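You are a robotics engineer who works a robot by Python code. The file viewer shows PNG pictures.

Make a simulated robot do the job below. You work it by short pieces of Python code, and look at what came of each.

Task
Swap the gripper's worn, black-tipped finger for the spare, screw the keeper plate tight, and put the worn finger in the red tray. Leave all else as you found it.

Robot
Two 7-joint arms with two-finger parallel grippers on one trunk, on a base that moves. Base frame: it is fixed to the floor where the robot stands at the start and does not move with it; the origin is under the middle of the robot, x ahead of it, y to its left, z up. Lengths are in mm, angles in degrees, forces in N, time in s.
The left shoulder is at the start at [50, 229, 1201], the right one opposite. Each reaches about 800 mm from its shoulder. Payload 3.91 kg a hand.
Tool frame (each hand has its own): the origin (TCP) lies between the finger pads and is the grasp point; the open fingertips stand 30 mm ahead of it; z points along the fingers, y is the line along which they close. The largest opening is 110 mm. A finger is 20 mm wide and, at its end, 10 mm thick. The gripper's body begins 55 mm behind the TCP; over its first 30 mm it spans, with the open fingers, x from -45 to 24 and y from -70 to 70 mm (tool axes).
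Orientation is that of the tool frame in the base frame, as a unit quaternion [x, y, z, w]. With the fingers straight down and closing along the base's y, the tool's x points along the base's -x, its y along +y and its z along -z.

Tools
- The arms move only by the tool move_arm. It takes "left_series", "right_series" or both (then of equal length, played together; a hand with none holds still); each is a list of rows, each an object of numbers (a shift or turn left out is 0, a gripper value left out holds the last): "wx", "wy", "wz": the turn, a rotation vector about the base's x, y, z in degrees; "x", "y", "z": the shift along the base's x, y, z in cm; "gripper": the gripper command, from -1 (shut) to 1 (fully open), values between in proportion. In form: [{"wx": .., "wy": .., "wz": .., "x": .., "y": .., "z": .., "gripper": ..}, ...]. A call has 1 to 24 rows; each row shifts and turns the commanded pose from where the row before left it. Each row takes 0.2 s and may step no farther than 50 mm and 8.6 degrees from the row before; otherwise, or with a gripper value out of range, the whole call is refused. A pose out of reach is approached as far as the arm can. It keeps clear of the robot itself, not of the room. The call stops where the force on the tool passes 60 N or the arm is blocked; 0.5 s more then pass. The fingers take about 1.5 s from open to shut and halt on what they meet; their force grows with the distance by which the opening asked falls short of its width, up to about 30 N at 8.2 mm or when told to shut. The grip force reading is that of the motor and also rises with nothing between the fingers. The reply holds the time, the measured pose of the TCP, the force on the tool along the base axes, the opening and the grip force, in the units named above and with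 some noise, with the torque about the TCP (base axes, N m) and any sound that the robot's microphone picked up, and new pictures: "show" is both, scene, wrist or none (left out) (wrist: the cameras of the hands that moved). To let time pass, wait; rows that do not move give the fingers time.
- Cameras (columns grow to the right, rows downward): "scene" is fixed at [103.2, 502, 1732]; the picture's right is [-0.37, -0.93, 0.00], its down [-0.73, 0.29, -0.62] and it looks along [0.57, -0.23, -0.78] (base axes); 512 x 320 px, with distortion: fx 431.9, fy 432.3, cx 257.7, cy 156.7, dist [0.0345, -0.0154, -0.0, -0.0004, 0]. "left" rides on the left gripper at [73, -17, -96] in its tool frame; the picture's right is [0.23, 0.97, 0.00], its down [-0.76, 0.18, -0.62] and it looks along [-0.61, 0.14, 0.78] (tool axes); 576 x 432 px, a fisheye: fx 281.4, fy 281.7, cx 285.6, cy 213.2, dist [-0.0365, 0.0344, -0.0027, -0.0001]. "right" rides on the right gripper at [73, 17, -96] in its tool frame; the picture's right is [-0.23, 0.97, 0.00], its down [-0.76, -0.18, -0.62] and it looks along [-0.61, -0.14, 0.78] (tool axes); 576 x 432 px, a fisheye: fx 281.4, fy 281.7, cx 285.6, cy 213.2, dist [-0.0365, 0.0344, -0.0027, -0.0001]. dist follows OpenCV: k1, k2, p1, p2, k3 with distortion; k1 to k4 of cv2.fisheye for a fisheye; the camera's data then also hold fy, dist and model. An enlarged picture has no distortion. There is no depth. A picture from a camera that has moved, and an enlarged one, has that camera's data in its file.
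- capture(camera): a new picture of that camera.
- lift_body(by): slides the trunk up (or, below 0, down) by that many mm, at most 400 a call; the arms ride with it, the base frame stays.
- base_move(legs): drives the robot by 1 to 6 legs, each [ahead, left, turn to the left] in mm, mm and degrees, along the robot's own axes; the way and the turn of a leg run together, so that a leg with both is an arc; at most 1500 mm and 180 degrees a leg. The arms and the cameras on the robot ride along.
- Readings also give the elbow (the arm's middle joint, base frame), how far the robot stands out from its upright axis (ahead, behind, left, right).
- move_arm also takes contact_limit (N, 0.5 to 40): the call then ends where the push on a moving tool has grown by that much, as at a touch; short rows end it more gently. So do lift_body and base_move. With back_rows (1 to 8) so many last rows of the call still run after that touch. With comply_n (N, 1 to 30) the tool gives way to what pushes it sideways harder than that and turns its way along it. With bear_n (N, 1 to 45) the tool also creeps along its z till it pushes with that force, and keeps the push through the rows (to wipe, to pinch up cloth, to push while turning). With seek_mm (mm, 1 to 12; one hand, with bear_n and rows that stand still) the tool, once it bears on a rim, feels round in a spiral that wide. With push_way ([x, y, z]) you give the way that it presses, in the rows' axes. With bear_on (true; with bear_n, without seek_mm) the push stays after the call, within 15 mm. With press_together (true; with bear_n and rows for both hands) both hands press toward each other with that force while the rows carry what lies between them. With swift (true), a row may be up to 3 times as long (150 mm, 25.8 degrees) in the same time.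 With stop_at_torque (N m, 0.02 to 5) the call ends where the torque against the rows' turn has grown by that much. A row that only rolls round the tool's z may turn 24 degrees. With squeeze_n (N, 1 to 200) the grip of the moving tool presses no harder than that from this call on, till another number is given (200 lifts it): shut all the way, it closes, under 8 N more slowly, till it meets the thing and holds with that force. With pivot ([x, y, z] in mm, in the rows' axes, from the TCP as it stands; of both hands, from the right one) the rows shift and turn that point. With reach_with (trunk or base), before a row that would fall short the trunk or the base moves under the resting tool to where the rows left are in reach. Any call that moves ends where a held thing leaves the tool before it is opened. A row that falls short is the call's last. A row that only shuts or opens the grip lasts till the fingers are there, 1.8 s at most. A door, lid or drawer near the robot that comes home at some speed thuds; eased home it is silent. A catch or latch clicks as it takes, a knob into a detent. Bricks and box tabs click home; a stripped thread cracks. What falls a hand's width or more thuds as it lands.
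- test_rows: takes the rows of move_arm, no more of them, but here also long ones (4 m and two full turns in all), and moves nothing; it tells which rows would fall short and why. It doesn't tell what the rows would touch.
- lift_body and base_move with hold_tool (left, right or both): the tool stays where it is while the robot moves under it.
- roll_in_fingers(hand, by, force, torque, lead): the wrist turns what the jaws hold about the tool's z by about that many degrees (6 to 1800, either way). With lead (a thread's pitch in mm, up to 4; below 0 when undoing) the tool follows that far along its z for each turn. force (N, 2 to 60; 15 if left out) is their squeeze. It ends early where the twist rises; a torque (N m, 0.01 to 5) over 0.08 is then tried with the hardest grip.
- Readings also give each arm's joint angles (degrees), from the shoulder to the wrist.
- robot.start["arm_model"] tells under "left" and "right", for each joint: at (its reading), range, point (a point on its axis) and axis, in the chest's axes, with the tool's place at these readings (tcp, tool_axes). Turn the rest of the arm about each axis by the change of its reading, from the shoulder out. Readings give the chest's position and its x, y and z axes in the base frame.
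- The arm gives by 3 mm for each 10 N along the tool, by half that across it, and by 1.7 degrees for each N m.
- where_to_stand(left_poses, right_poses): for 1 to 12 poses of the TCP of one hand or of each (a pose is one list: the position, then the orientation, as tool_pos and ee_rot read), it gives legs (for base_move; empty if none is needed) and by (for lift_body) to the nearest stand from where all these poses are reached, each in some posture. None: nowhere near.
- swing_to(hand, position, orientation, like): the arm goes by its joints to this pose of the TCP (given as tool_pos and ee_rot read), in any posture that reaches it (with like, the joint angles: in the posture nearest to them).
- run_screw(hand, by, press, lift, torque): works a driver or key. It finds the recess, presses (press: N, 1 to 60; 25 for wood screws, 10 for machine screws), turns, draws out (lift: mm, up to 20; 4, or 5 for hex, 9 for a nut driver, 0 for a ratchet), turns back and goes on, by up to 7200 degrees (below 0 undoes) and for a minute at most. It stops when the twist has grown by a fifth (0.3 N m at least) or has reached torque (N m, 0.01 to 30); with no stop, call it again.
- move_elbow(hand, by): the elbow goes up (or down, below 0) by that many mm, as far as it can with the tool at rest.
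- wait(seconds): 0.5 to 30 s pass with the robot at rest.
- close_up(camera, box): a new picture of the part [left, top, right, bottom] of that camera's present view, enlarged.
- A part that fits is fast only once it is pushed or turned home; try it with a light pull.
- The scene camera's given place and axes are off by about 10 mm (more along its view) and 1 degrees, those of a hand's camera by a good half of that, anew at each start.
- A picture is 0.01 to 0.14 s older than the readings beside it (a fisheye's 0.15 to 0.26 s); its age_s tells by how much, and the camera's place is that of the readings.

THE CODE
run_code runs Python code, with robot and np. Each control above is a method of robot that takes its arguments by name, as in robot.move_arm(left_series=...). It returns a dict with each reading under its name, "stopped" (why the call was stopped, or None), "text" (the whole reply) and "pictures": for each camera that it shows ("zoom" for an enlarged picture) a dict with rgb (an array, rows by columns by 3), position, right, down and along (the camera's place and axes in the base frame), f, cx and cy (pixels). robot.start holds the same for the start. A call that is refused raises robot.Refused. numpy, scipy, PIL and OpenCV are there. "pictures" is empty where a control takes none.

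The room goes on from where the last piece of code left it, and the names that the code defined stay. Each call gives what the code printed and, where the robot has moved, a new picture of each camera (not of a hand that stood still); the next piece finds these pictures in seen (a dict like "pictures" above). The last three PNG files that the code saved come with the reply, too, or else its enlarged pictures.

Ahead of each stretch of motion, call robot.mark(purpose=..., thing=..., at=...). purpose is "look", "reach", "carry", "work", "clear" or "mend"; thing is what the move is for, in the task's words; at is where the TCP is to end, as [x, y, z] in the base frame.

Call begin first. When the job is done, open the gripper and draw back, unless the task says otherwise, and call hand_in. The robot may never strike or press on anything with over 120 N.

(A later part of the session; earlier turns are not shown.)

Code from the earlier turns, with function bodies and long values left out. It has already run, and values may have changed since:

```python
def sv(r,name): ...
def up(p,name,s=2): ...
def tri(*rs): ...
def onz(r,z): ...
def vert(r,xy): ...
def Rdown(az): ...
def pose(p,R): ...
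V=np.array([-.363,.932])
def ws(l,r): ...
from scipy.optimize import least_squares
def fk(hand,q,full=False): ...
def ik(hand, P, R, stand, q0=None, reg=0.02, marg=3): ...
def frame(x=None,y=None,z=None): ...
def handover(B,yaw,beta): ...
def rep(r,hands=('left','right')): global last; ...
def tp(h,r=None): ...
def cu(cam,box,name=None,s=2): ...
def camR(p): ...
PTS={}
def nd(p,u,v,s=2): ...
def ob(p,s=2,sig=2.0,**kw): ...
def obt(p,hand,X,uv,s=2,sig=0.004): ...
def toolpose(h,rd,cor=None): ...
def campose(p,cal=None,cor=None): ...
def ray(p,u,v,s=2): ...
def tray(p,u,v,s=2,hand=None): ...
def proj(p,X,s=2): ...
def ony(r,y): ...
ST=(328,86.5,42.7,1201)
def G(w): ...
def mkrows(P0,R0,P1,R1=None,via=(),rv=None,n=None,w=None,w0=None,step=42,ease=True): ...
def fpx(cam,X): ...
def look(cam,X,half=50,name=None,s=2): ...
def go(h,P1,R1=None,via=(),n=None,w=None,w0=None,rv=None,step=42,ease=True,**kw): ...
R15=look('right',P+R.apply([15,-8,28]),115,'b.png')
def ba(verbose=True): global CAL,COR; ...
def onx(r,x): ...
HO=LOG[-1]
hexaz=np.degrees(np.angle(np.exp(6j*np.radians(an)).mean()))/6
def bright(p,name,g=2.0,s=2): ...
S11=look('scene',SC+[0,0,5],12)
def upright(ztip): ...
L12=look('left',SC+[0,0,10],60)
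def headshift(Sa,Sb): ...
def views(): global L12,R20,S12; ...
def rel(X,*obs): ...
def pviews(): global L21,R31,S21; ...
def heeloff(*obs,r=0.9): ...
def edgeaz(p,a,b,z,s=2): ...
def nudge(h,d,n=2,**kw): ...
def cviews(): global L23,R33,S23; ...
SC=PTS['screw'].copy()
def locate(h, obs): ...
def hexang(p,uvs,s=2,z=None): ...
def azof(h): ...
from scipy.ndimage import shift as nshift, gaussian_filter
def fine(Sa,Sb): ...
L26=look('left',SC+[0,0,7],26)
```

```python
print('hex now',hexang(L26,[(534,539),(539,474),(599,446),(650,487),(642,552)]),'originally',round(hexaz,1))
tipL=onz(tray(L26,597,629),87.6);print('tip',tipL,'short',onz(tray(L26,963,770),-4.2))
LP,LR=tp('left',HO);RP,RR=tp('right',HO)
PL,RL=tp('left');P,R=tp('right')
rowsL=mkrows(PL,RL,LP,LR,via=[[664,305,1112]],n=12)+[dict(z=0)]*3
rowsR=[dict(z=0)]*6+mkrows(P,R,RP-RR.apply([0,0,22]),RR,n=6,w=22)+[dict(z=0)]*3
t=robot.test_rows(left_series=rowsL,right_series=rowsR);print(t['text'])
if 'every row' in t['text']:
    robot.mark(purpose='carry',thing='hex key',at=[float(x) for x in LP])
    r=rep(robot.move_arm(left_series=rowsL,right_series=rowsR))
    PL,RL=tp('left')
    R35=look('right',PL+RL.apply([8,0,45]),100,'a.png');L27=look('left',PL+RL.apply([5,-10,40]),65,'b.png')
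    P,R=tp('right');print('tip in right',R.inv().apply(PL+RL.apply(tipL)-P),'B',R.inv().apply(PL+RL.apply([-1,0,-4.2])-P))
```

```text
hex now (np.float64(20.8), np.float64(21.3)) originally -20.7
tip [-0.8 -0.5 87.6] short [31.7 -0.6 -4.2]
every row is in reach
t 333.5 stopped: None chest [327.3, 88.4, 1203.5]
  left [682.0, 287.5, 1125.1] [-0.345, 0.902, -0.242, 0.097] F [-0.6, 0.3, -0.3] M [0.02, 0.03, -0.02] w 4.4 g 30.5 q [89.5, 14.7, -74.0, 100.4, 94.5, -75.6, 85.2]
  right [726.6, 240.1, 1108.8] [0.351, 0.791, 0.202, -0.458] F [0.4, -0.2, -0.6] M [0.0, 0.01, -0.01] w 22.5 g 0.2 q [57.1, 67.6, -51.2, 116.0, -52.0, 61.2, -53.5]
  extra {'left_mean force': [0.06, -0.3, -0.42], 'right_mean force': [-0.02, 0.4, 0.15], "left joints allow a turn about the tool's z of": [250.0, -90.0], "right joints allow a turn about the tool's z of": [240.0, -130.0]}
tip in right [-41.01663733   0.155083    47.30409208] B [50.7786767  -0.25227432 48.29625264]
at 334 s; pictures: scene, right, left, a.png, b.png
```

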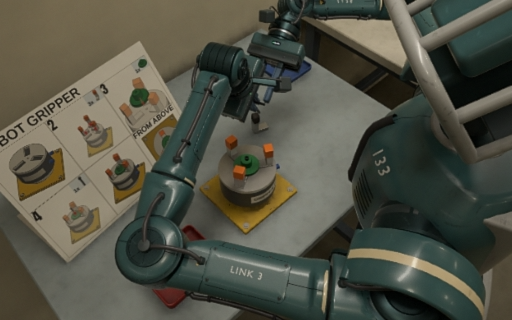

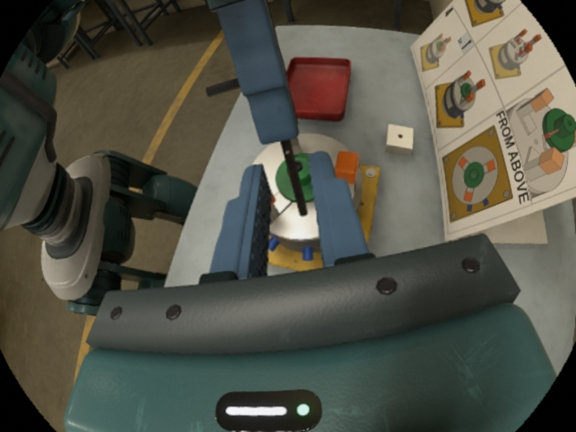

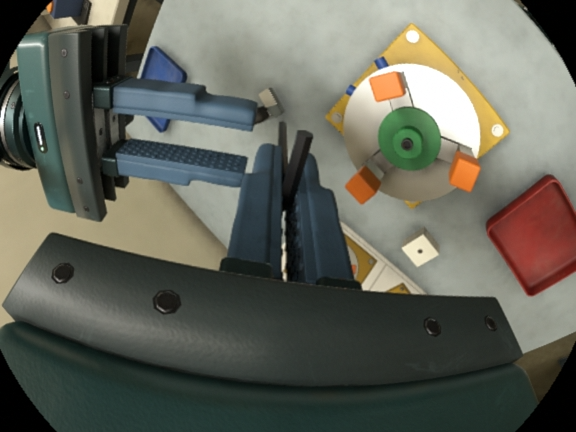

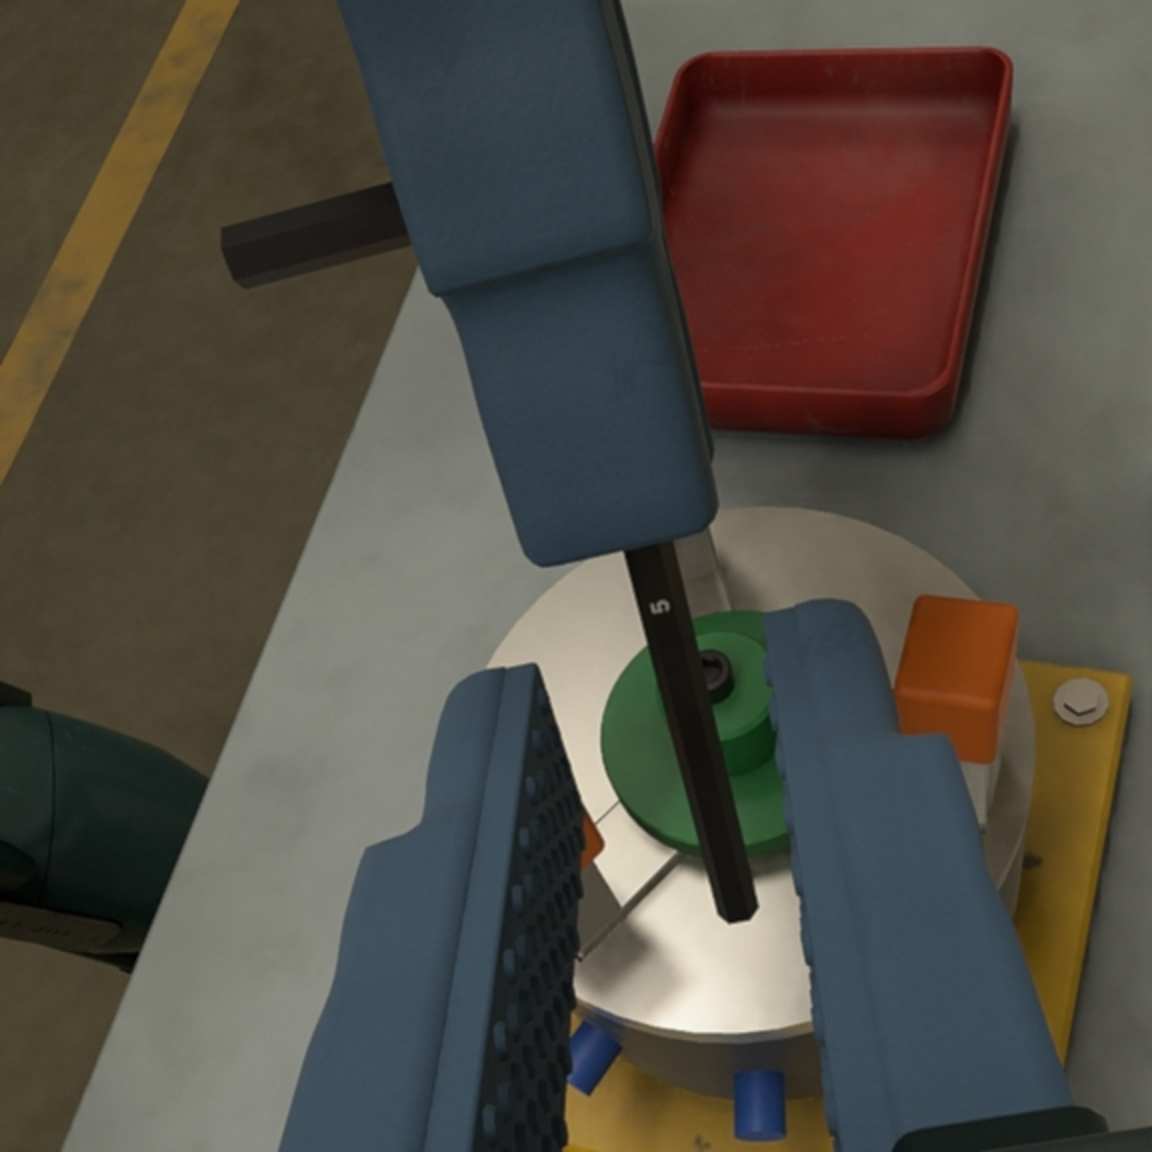

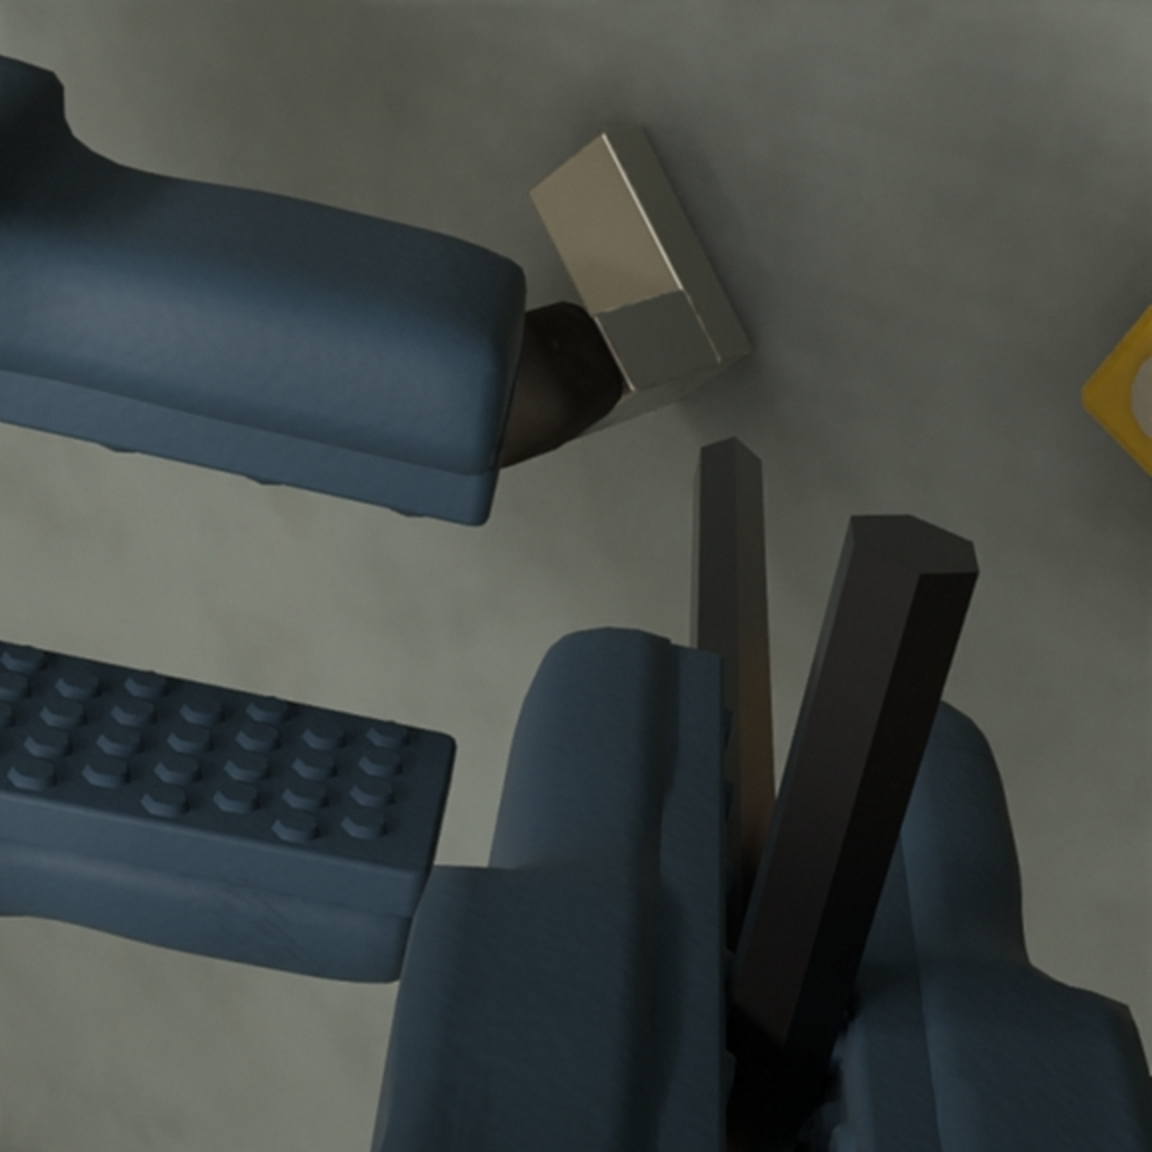

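```python
a=onz(tray(L27,488,527),36.5);b=onz(tray(L27,424,874),36.5);print('right pad ends in left frame',a,b,tri(tray(R35,236,256),tray(L27,912,546,hand='right')))
adv=-(a[1]+b[1])/2+3.6;d=R.apply([0,0,adv]);print(adv)
robot.mark(purpose='reach',thing='hex key',at=[float(x) for x in P+d])
r=rep(robot.move_arm(right_series=[dict(x=float(d[0]*k/10),y=float(d[1]*k/10),z=float(d[2]*k/10)) for k in (0.3,0.4,0.22,0.08,0)]))
L28=look('left',PL+RL.apply([5,-10,40]),65,'b.png');R36=look('right',PL+RL.apply([8,0,45]),100,'a.png',1)
```

```text
right pad ends in left frame [ 11.5 -17.5  36.5] [-12.3 -17.8  36.5] (array([ 50.2, -32.7,  48. ]), [0.0, 0.0])
21.25
t 334.6 stopped: None chest [327.4, 88.4, 1203.5]
  left [682.0, 287.5, 1125.2] [-0.344, 0.902, -0.241, 0.096] F [0.0, 0.4, -0.2] M [-0.01, 0.01, 0.0] w 4.4 g 30.1 q [89.6, 14.7, -74.0, 100.3, 94.5, -75.6, 85.1]
  right [714.0, 251.9, 1098.2] [0.351, 0.791, 0.202, -0.458] F [-0.3, -0.1, -0.3] M [-0.01, 0.0, -0.01] w 22.5 g 0.0 q [56.9, 65.2, -52.7, 117.0, -55.2, 58.9, -51.3]
  extra {"right joints allow a turn about the tool's z of": [260.0, -130.0]}
at 335 s; pictures: scene, right, b.png, a.png
```

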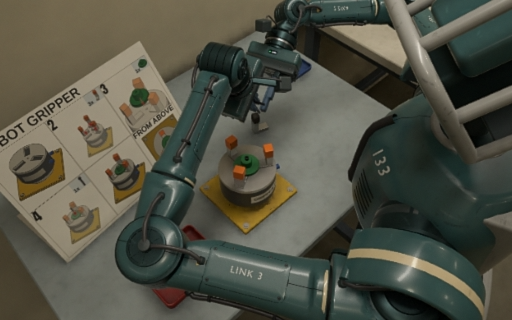

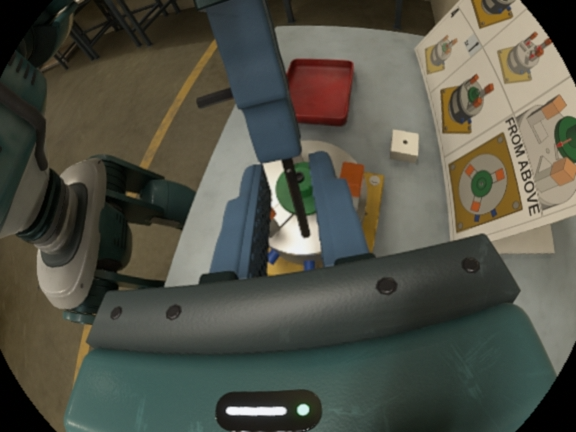

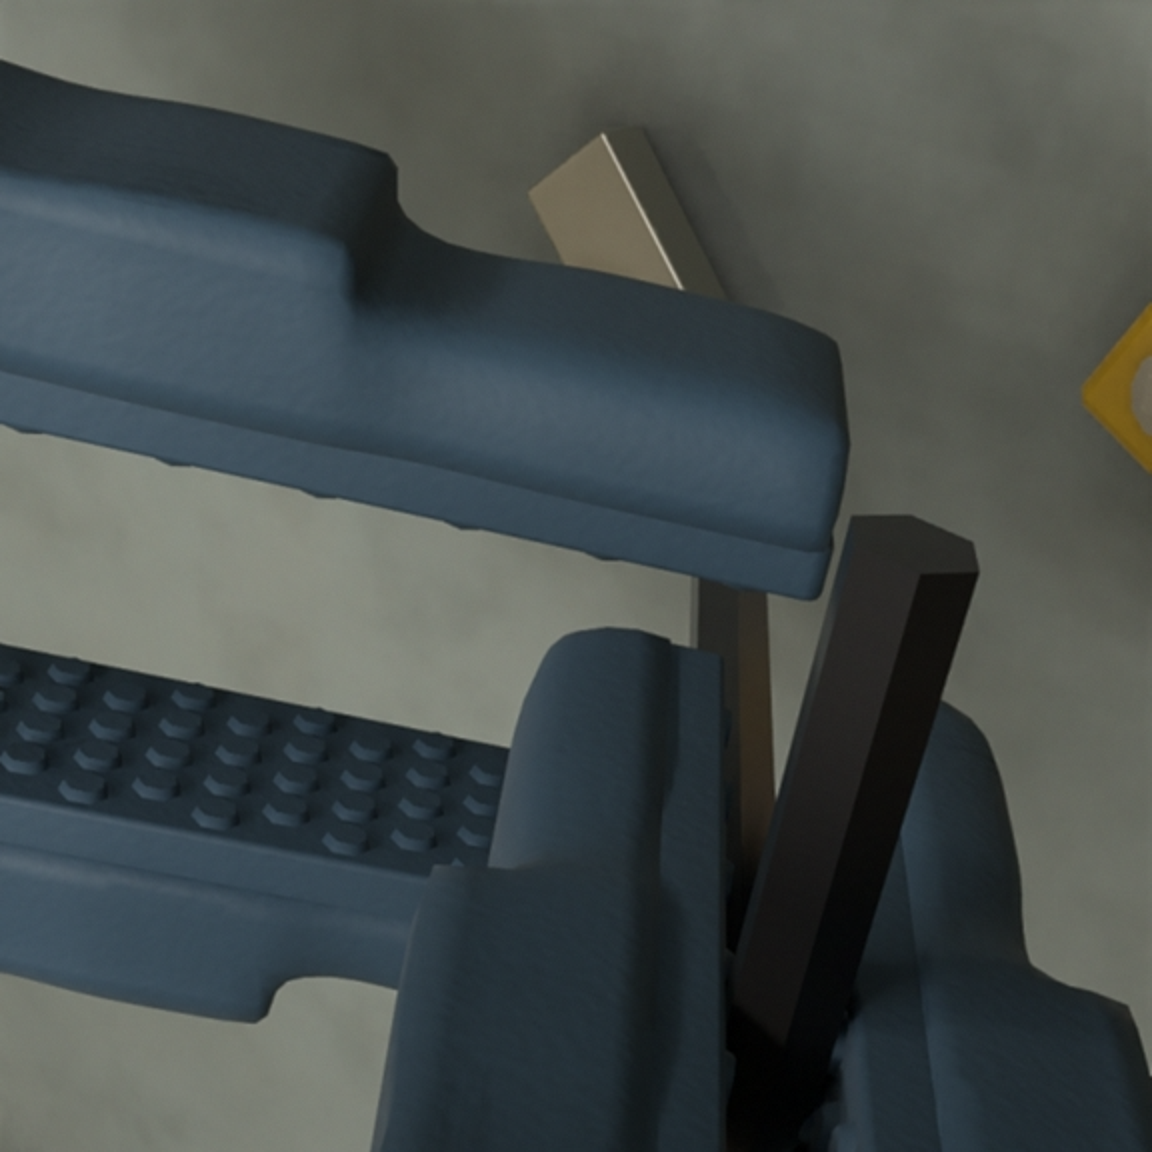

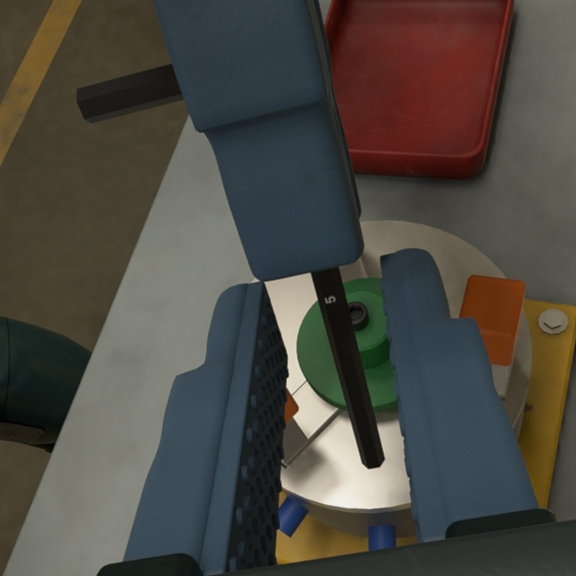

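```python
a=onz(tray(L28,820,601),36.5);print(a)
P,R=tp('right');d=R.apply([0,0,float(np.clip(3.6-a[1],0,1.5))])
r=rep(robot.move_arm(right_series=[dict(x=float(d[0]/10),y=float(d[1]/10),z=float(d[2]/10),gripper=G(14)),dict(gripper=-1)]))
if r['right_gripper_width']>4 and r['right_grasp_force']>20:
    robot.mark(purpose='clear',thing='hex key',at=[330,560,1170])
    r=rep(robot.move_arm(left_series=[dict(gripper=G(24))]))
    PL,RL=tp('left');P,R=tp('right')
    kd=np.array([np.cos(np.radians(24.3)),np.sin(np.radians(24.3)),0]);KP=PTS['klong']+kd*41.5;KP[2]=886;print(KP)
    b=-RL.apply([0,0,1])
    rowsL=[dict(x=float(b[0]*k),y=float(b[1]*k),z=float(b[2]*k)) for k in (1.0,1.9,2.4)]+mkrows(PL+b*53,RL,[330,560,1170],Rdown(42),via=[PL+b*53+[-60,55,15]],n=14,w=110,w0=24)+[dict(z=0)]*7
    rowsR=[dict(z=0)]*4+mkrows(P,R,KP+[0,0,16],Rdown(204.3),via=[[870,205,1080],[1015,185,975]],n=17)+[dict(z=-0.9),dict(z=-0.5),dict(z=-0.2)]
    t=robot.test_rows(left_series=rowsL,right_series=rowsR);print(t['text'])
    if 'every row' in t['text'] and r['right_gripper_width']>4:
        robot.mark(purpose='carry',thing='hex key',at=[float(KP[0]),float(KP[1]),880])
        r=rep(robot.move_arm(left_series=rowsL,right_series=rowsR))
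        if r['stopped'] is None:
            r=rep(robot.move_arm(right_series=[dict(z=-0.15)]*8,contact_limit=4),['right'])
P,R=tp('right');S26=cu('scene',[205,55,265,95],'a.png')
```

```text
[11.6  2.3 36.5]
t 335.3 stopped: None chest [327.4, 88.4, 1203.5]
  left [681.9, 287.4, 1125.1] [-0.344, 0.902, -0.242, 0.095] F [-0.5, -0.6, -0.1] M [-0.03, 0.02, 0.0] w 4.4 g 30.1 q [89.5, 14.7, -74.0, 100.3, 94.6, -75.6, 85.0]
  right [714.1, 254.5, 1097.4] [0.35, 0.792, 0.201, -0.459] F [0.1, 0.8, 0.2] M [0.02, -0.03, 0.03] w 4.8 g 30.0 q [56.9, 64.9, -52.9, 116.9, -55.5, 58.7, -51.3]
  extra {"right joints allow a turn about the tool's z of": [260.0, -130.0]}
t 336.1 stopped: None chest [327.4, 88.4, 1203.5]
  left [682.0, 287.5, 1125.1] [-0.344, 0.902, -0.242, 0.095] F [0.1, -0.4, 0.2] M [-0.03, 0.02, 0.02] w 23.4 g 0.1 q [89.5, 14.7, -74.0, 100.3, 94.6, -75.6, 85.0]
  right [713.9, 254.5, 1097.5] [0.351, 0.791, 0.202, -0.459] F [0.0, -0.6, -0.1] M [-0.01, 0.02, -0.04] w 4.7 g 29.5 q [56.9, 64.9, -52.9, 116.9, -55.4, 58.8, -51.2]
  extra {'left_mean force': [0.12, -0.18, 0.03], 'right_mean force': [0.01, -0.04, 0.13], "left joints allow a turn about the tool's z of": [250.0, -90.0]}
[1048.9907712   183.23159506  886.        ]
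every row is in reach
t 341.3 stopped: None chest [327.4, 88.4, 1203.5]
  left [330.0, 560.4, 1167.9] [-0.358, 0.934, -0.002, 0.004] F [1.1, -0.2, -0.5] M [0.05, -0.02, 0.01] w 107.9 g 0.0 q [99.3, 79.3, -67.5, 121.5, 109.5, -115.1, 46.2]
  right [1049.6, 184.2, 884.4] [0.978, 0.21, -0.001, 0.001] F [0.2, -0.6, -0.6] M [0.0, 0.02, -0.01] w 4.7 g 30.1 q [72.4, 36.2, -76.6, 36.8, -100.8, 80.5, 18.3]
  extra {"left joints allow a turn about the tool's z of": [210.0, -120.0], "right joints allow a turn about the tool's z of": [150.0, -190.0]}
t 343.2 stopped: stopped in row 7 (right hand): the force on the tool changed by as much as was asked; the commanded pose now lies on the row's line, as far along as the tool got chest [327.3, 88.4, 1203.4]
  right [1048.7, 183.3, 878.1] [0.978, 0.21, -0.001, 0.001] F [0.1, 0.2, 1.6] M [0.02, 0.0, -0.02] w 4.7 g 29.9 q [71.9, 36.1, -76.6, 36.5, -100.8, 80.0, 18.1]
  extra {"right joints allow a turn about the tool's z of": [150.0, -190.0], 'stopped in row 7 (right hand)': "the force on the tool changed by as much as was asked; the commanded pose now lies on the row's line, as far along as the tool got"}
at 343 s; pictures: scene, right, left, a.png
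```

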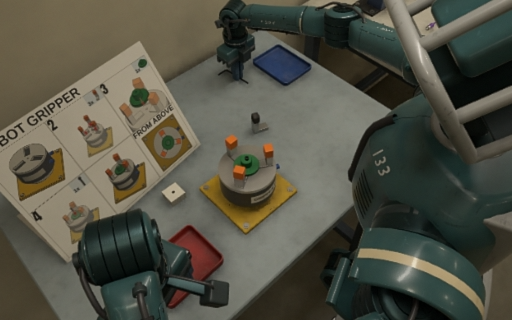

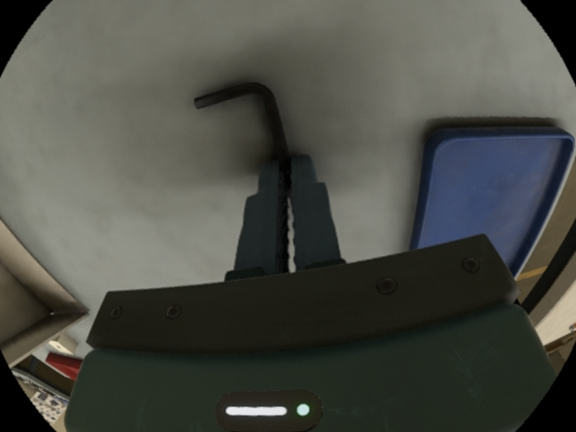

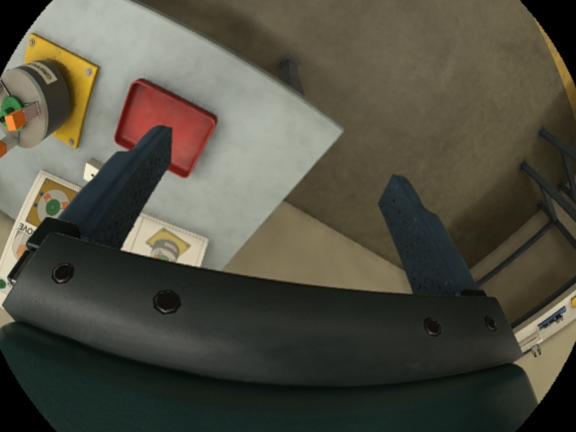

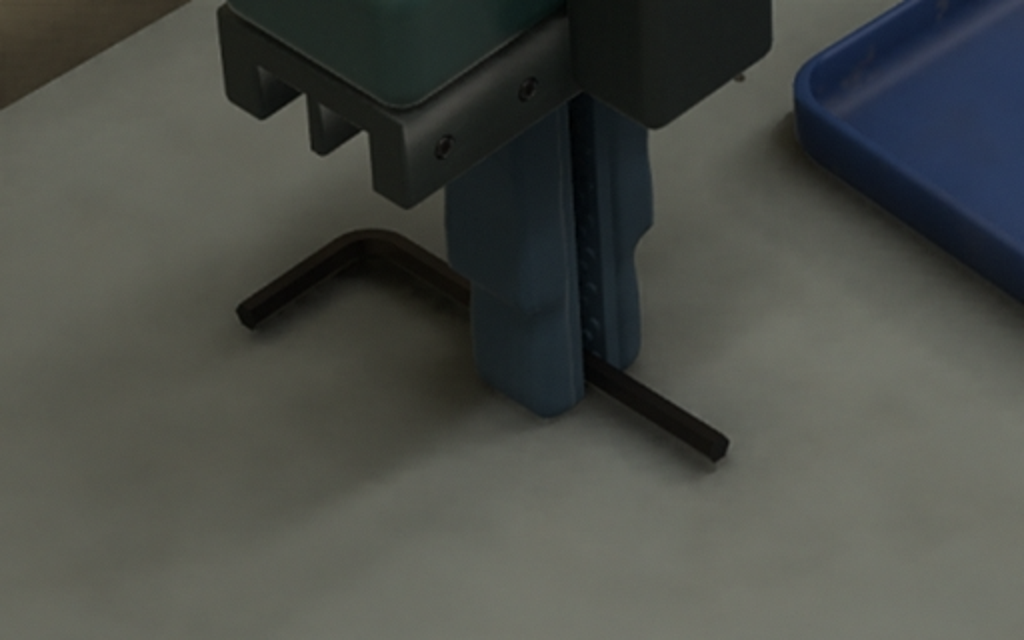

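```python
tc=np.array([onz(ray(R15,*uv),869) for uv in [(708,204),(990,201),(935,497),(632,484)]]);print(tc,tc.mean(0))
robot.mark(purpose='clear',thing='hex key',at=[1049,183,915])
r=rep(robot.move_arm(right_series=[dict(gripper=G(20))]),['right'])
P,R=tp('right');W=np.array([830.5,216.5,909])
rows=[dict(z=0.8),dict(z=2.0)]+mkrows(P+[0,0,28],R,W+[0,0,34],Rdown(-90),via=[[1020,187,950],[852,213,964]],n=9,w=38)+[dict(z=-1.7),dict(z=-1.2),dict(z=-0.5),dict(z=0)]
t=robot.test_rows(right_series=rows);print(t['text'])
if 'every row' in t['text']:
    robot.mark(purpose='reach',thing='worn finger',at=[float(x) for x in W])
    r=rep(robot.move_arm(right_series=rows),['right'])
    R37=cu('right',[225,115,355,245],'b.png',1);S26=cu('scene',[205,55,265,95],'a.png',1)
    P,R=tp('right')
    for sh in (0,15,30):
        T=tc.mean(0)-np.r_[V,0]*sh+Rdown(-30).apply([13,0,0]);T[2]=921
        rows=[dict(z=1.0),dict(z=2.5)]+mkrows(P+[0,0,35],R,T+[0,0,14],Rdown(-30),via=[[820,226,1030],[750,290,1090],[640,395,1088],np.r_[T[:2]+[22,-21],1010]],n=17)+[dict(z=-1),dict(z=-.4),dict(z=-1)]
        print(T.round(0),robot.test_rows(right_series=rows)['text'])
```

```text
[[445.1 568.9 869. ]
 [556.7 612.8 869. ]
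 [613.1 475.7 869. ]
 [504.6 430.5 869. ]] [529.875 521.975 869.   ]
t 343.8 stopped: None chest [327.3, 88.4, 1203.5]
  right [1048.7, 183.3, 878.1] [0.978, 0.21, -0.001, 0.001] F [-0.2, -0.8, -0.4] M [0.01, -0.03, -0.02] w 19.6 g 0.0 q [71.9, 36.1, -76.6, 36.6, -100.8, 80.0, 18.2]
  extra {'left_mean force': [-0.42, 0.01, 0.26], 'right_mean force': [-0.27, 0.12, 0.22], "right joints allow a turn about the tool's z of": [150.0, -190.0]}
every row is in reach
t 347.0 stopped: None chest [327.4, 88.4, 1203.5]
  right [830.5, 216.4, 910.5] [0.707, 0.708, 0.002, -0.001] F [-0.9, 0.2, -0.3] M [-0.03, 0.02, 0.0] w 37.6 g 0.0 q [68.6, 51.2, -80.5, 100.6, -104.4, 85.0, 1.5]
  extra {"right joints allow a turn about the tool's z of": [170.0, -170.0]}
[519. 528. 921.] right hand would fall short: row 19, 21 (row 19: joint 2 at its end (1 is at the shoulder); short by 18.0 mm and 2.0 degrees; no clear posture reaches the last pose from here; it does with the base 100.0 mm ahead and 0.0 to the left; it does with the tool turned by [8.0, 13.0, 0.0] degrees about the base axes; with reach_with the robot looks for a place from which the rows are in reach)
[524. 514. 921.] every row is in reach
[530. 501. 921.] every row is in reach
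at 347 s; pictures: scene, right, b.png, a.png
```

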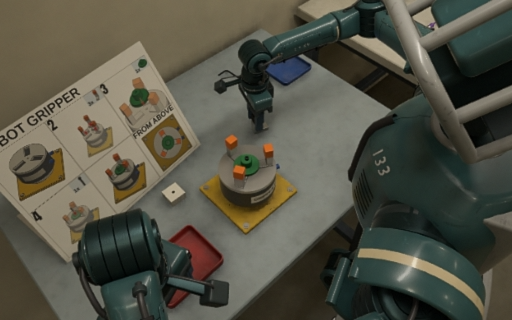

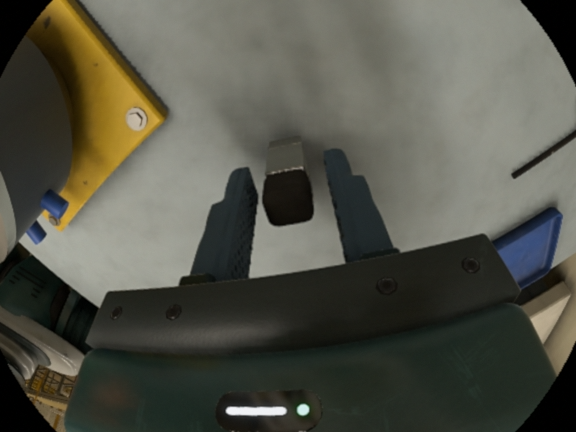

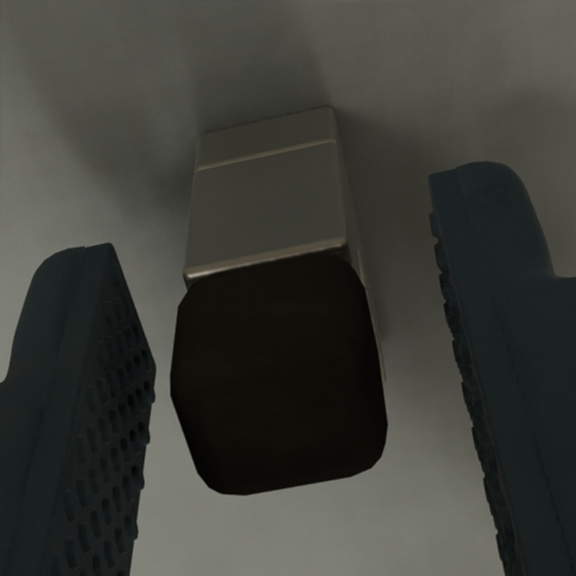

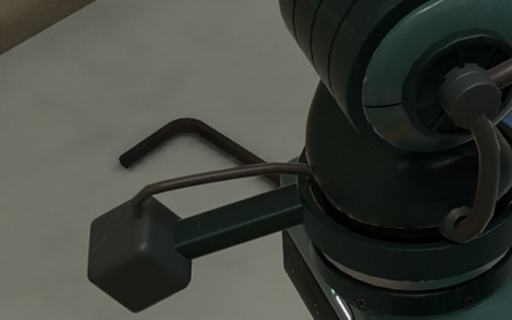

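```python
print(ik('right',T,Rdown(-30),ST,np.array(last['right_joint angles'])))
r=rep(robot.move_arm(right_series=[dict(gripper=-1)]),['right'])
if r['right_gripper_width']>15:
    robot.mark(purpose='carry',thing='worn finger',at=[float(T[0]),float(T[1]),914.5])
    r=rep(robot.move_arm(right_series=rows[:-1]),['right']);print(r['right_elbow'])
    if r['stopped'] is None:
        r=rep(robot.move_arm(right_series=[dict(z=-0.15)]*10,contact_limit=4),['right'])
P,R=tp('right');L29=look('left',P+[0,0,-45],50,'a.png',1);R38=cu('right',[160,50,420,270],'b.png',1)
```

```text
(array([  75.,  -18.,  -88.,   57., -106.,   88.,  -33.]), 0.0, array([ 649.,  225., 1127.]))
t 347.8 stopped: None chest [327.4, 88.4, 1203.5]
  right [830.5, 216.5, 910.3] [0.707, 0.708, 0.002, -0.001] F [0.4, 0.8, 0.3] M [-0.02, 0.01, -0.03] w 21.5 g 30.2 q [68.6, 51.2, -80.5, 100.6, -104.4, 85.0, 1.5]
  extra {'left_mean force': [0.13, -0.06, -0.05], 'right_mean force': [-0.1, 0.01, 0.0], "right joints allow a turn about the tool's z of": [170.0, -170.0]}
t 352.5 stopped: None chest [327.3, 88.5, 1203.6]
  right [529.1, 502.2, 921.4] [0.26, 0.965, -0.003, 0.003] F [-0.6, -0.1, -0.6] M [0.02, 0.0, 0.02] w 21.5 g 30.2 q [79.0, -18.3, -94.2, 55.8, -98.3, 84.0, -32.2]
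  extra {"right joints allow a turn about the tool's z of": [210.0, -140.0]}
[649.0, 228.2, 1149.2]
t 354.5 stopped: stopped in row 8 (right hand): the force on the tool changed by as much as was asked; the commanded pose now lies on the row's line, as far along as the tool got chest [327.3, 88.3, 1203.6]
  right [528.4, 502.0, 914.2] [0.26, 0.966, -0.003, 0.002] F [0.2, 0.9, 0.4] M [0.01, 0.03, 0.0] w 21.5 g 29.9 q [78.3, -18.5, -94.7, 55.3, -98.6, 83.3, -32.4]
  extra {"right joints allow a turn about the tool's z of": [210.0, -140.0], 'stopped in row 8 (right hand)': "the force on the tool changed by as much as was asked; the commanded pose now lies on the row's line, as far along as the tool got"}
at 354 s; pictures: scene, right, a.png, b.png
```

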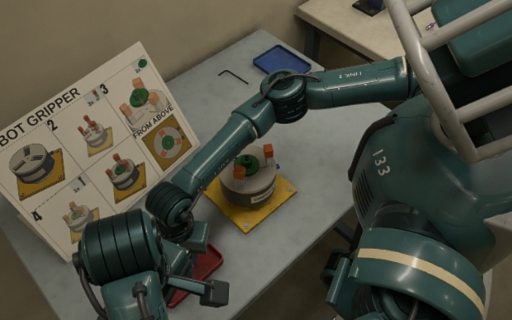

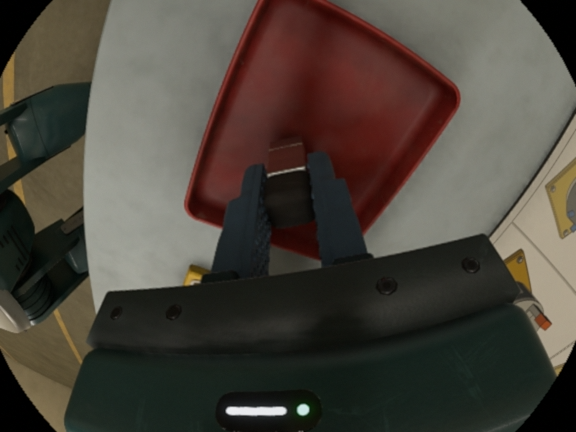

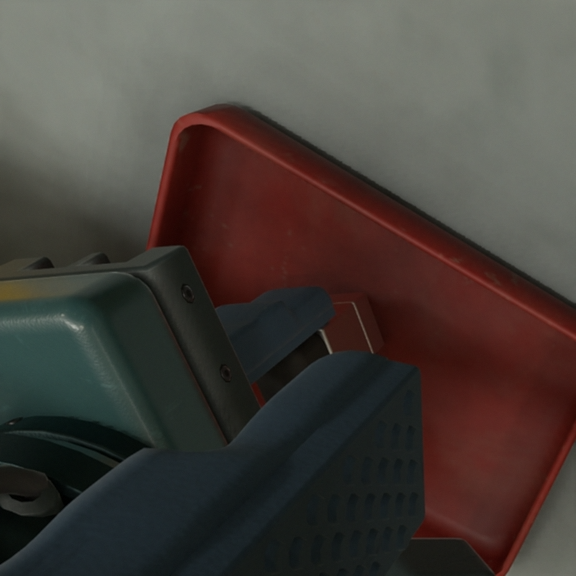

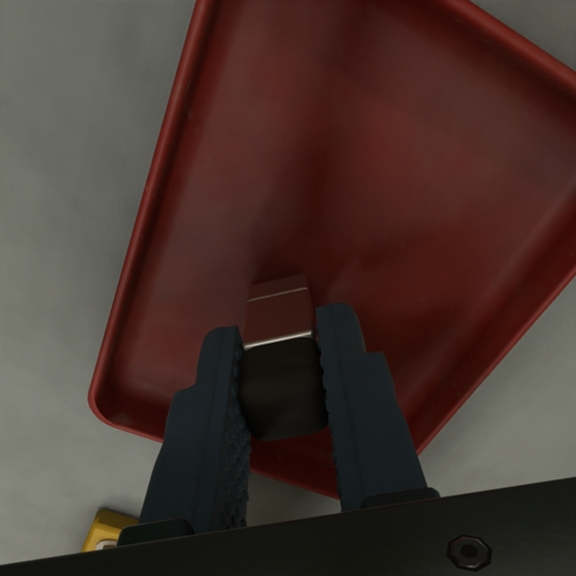

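```python
robot.mark(purpose='clear',thing='worn finger',at=[660,300,1170])
r=rep(robot.move_arm(right_series=[dict(gripper=G(42))]),['right'])
P,R=tp('right')
rows=[dict(z=1.2),dict(z=2.6)]+mkrows(P+[0,0,38],R,[660,300,1170],R,via=[[545,478,1040],[600,390,1135]],n=10,w=110,w0=42)+[dict(z=0)]*2
t=robot.test_rows(right_series=rows);print(t['text'])
if 'every row' in t['text']:
    r=rep(robot.move_arm(right_series=rows))
F1=cu('scene',[120,25,330,315],'a.png');F2=cu('scene',[207,138,292,191],'b.png');F3=look('left',[535,500,875],60,'c.png',1)
F4=look('right',SC,14);print(fine(S11,look('scene',SC+[0,0,5],12)))
```

```text
t 355.0 stopped: None chest [327.4, 88.4, 1203.6]
  right [528.5, 501.9, 914.1] [0.26, 0.966, -0.003, 0.002] F [-1.0, 0.7, -0.2] M [-0.01, 0.03, 0.02] w 42.3 g 0.2 q [78.3, -18.5, -94.7, 55.3, -98.6, 83.3, -32.4]
  extra {'left_mean force': [-0.04, -0.1, -0.21], 'right_mean force': [-0.02, -0.32, 0.37], "right joints allow a turn about the tool's z of": [210.0, -140.0]}
every row is in reach
t 358.0 stopped: None chest [328.9, 88.0, 1204.6]
  left [329.7, 560.7, 1167.7] [-0.358, 0.934, -0.002, 0.004] F [0.4, 0.4, -0.2] M [-0.03, 0.02, -0.02] w 107.9 g 0.0 q [99.1, 79.4, -67.5, 121.6, 109.4, -115.0, 46.2]
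  right [660.9, 299.3, 1169.3] [0.259, 0.966, -0.001, 0.001] F [1.1, -0.8, 0.1] M [-0.02, 0.01, 0.03] w 109.6 g 0.1 q [107.9, 27.7, -82.0, 104.8, -70.1, 101.3, -27.0]
  extra {'left_mean force': [-0.06, -0.44, -0.24], 'right_mean force': [-0.03, -0.32, 0.03], "right joints allow a turn about the tool's z of": [240.0, -150.0]}
[('rim', array([-0.6 ,  0.37]), 'mm down', np.float64(0.087)), ('foot', array([ 1.97, -0.49]), 'mm down', np.float64(-0.116))]
at 358 s; pictures: scene, right, a.png, b.png, c.png
```

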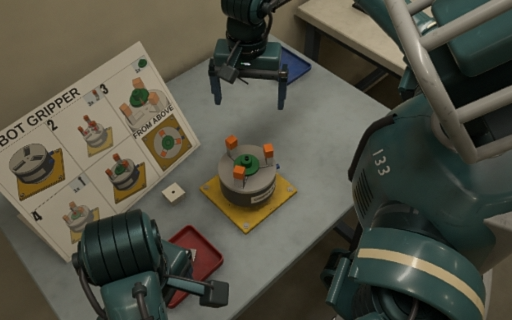

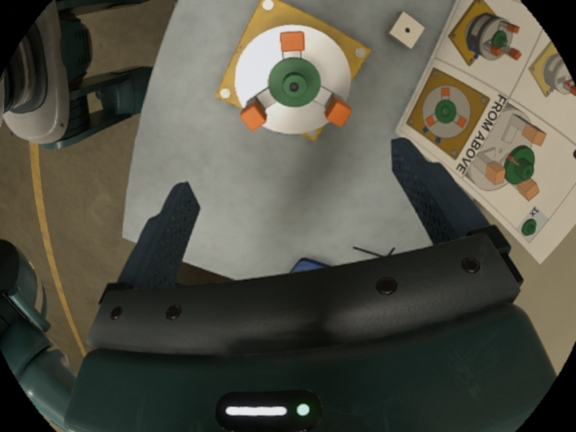

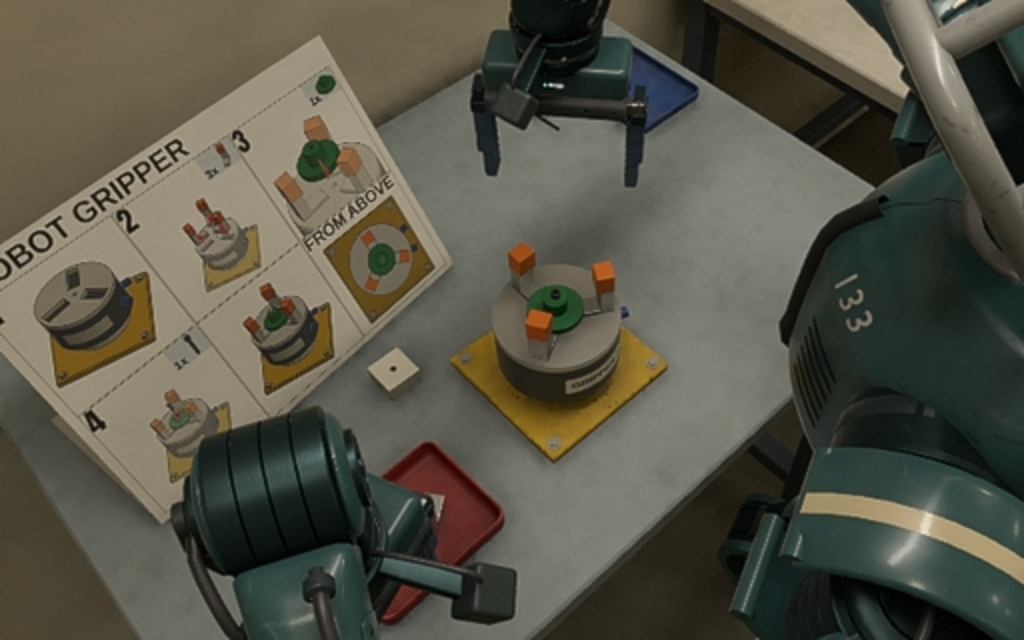

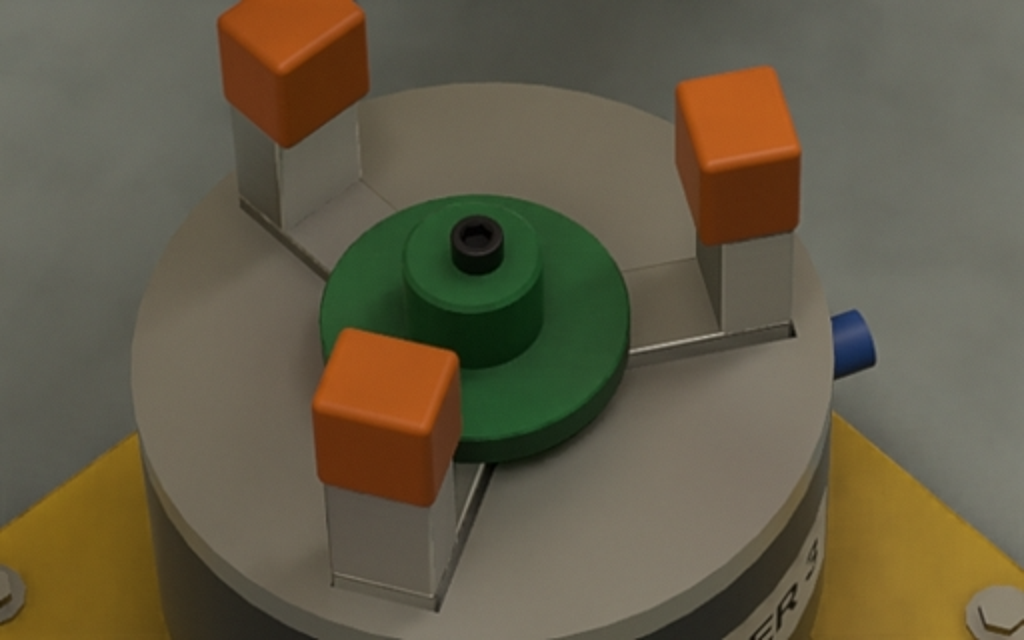

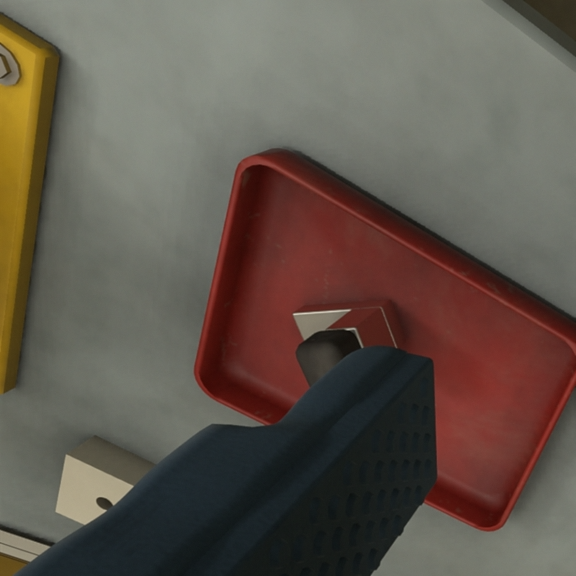

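```python
bright(F4,'a.png',2.0)
c=SC-[0,0,.3]
pts=np.array([proj(F4,c+3.05*np.array([np.cos(np.radians(21+60*k)),np.sin(np.radians(21+60*k)),0])) for k in range(6)]);print((pts-proj(F4,c)).round(0))
```

```text
[[ 44.  24.]
 [ 42. -31.]
 [ -3. -54.]
 [-45. -24.]
 [-42.  30.]
 [  3.  54.]]
at 358 s; pictures: a.png
```

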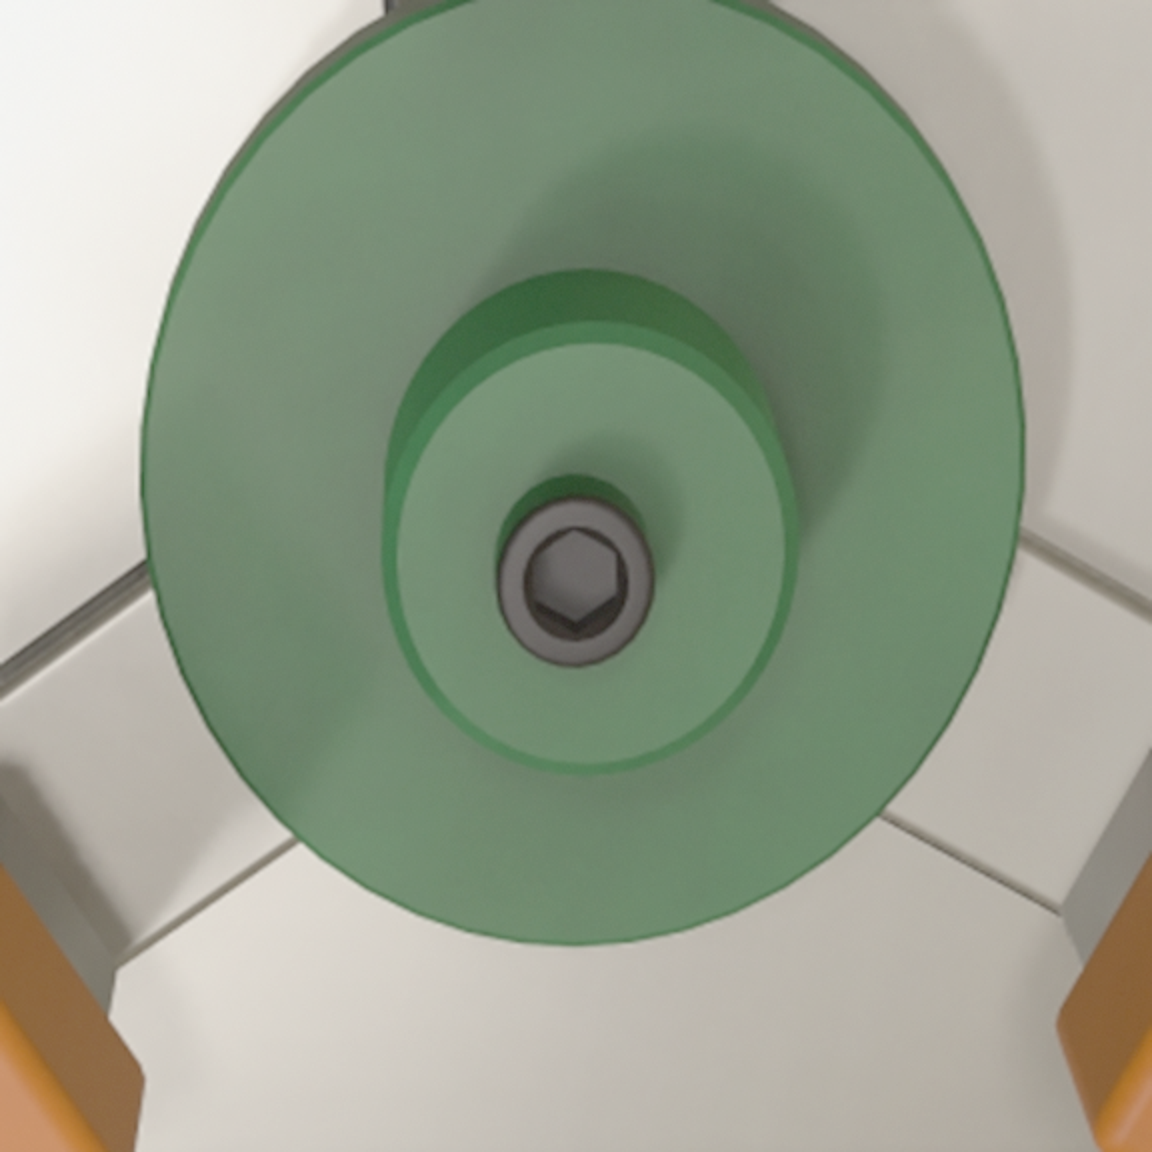

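Request:
hand_in()

```text
Handed in.
```

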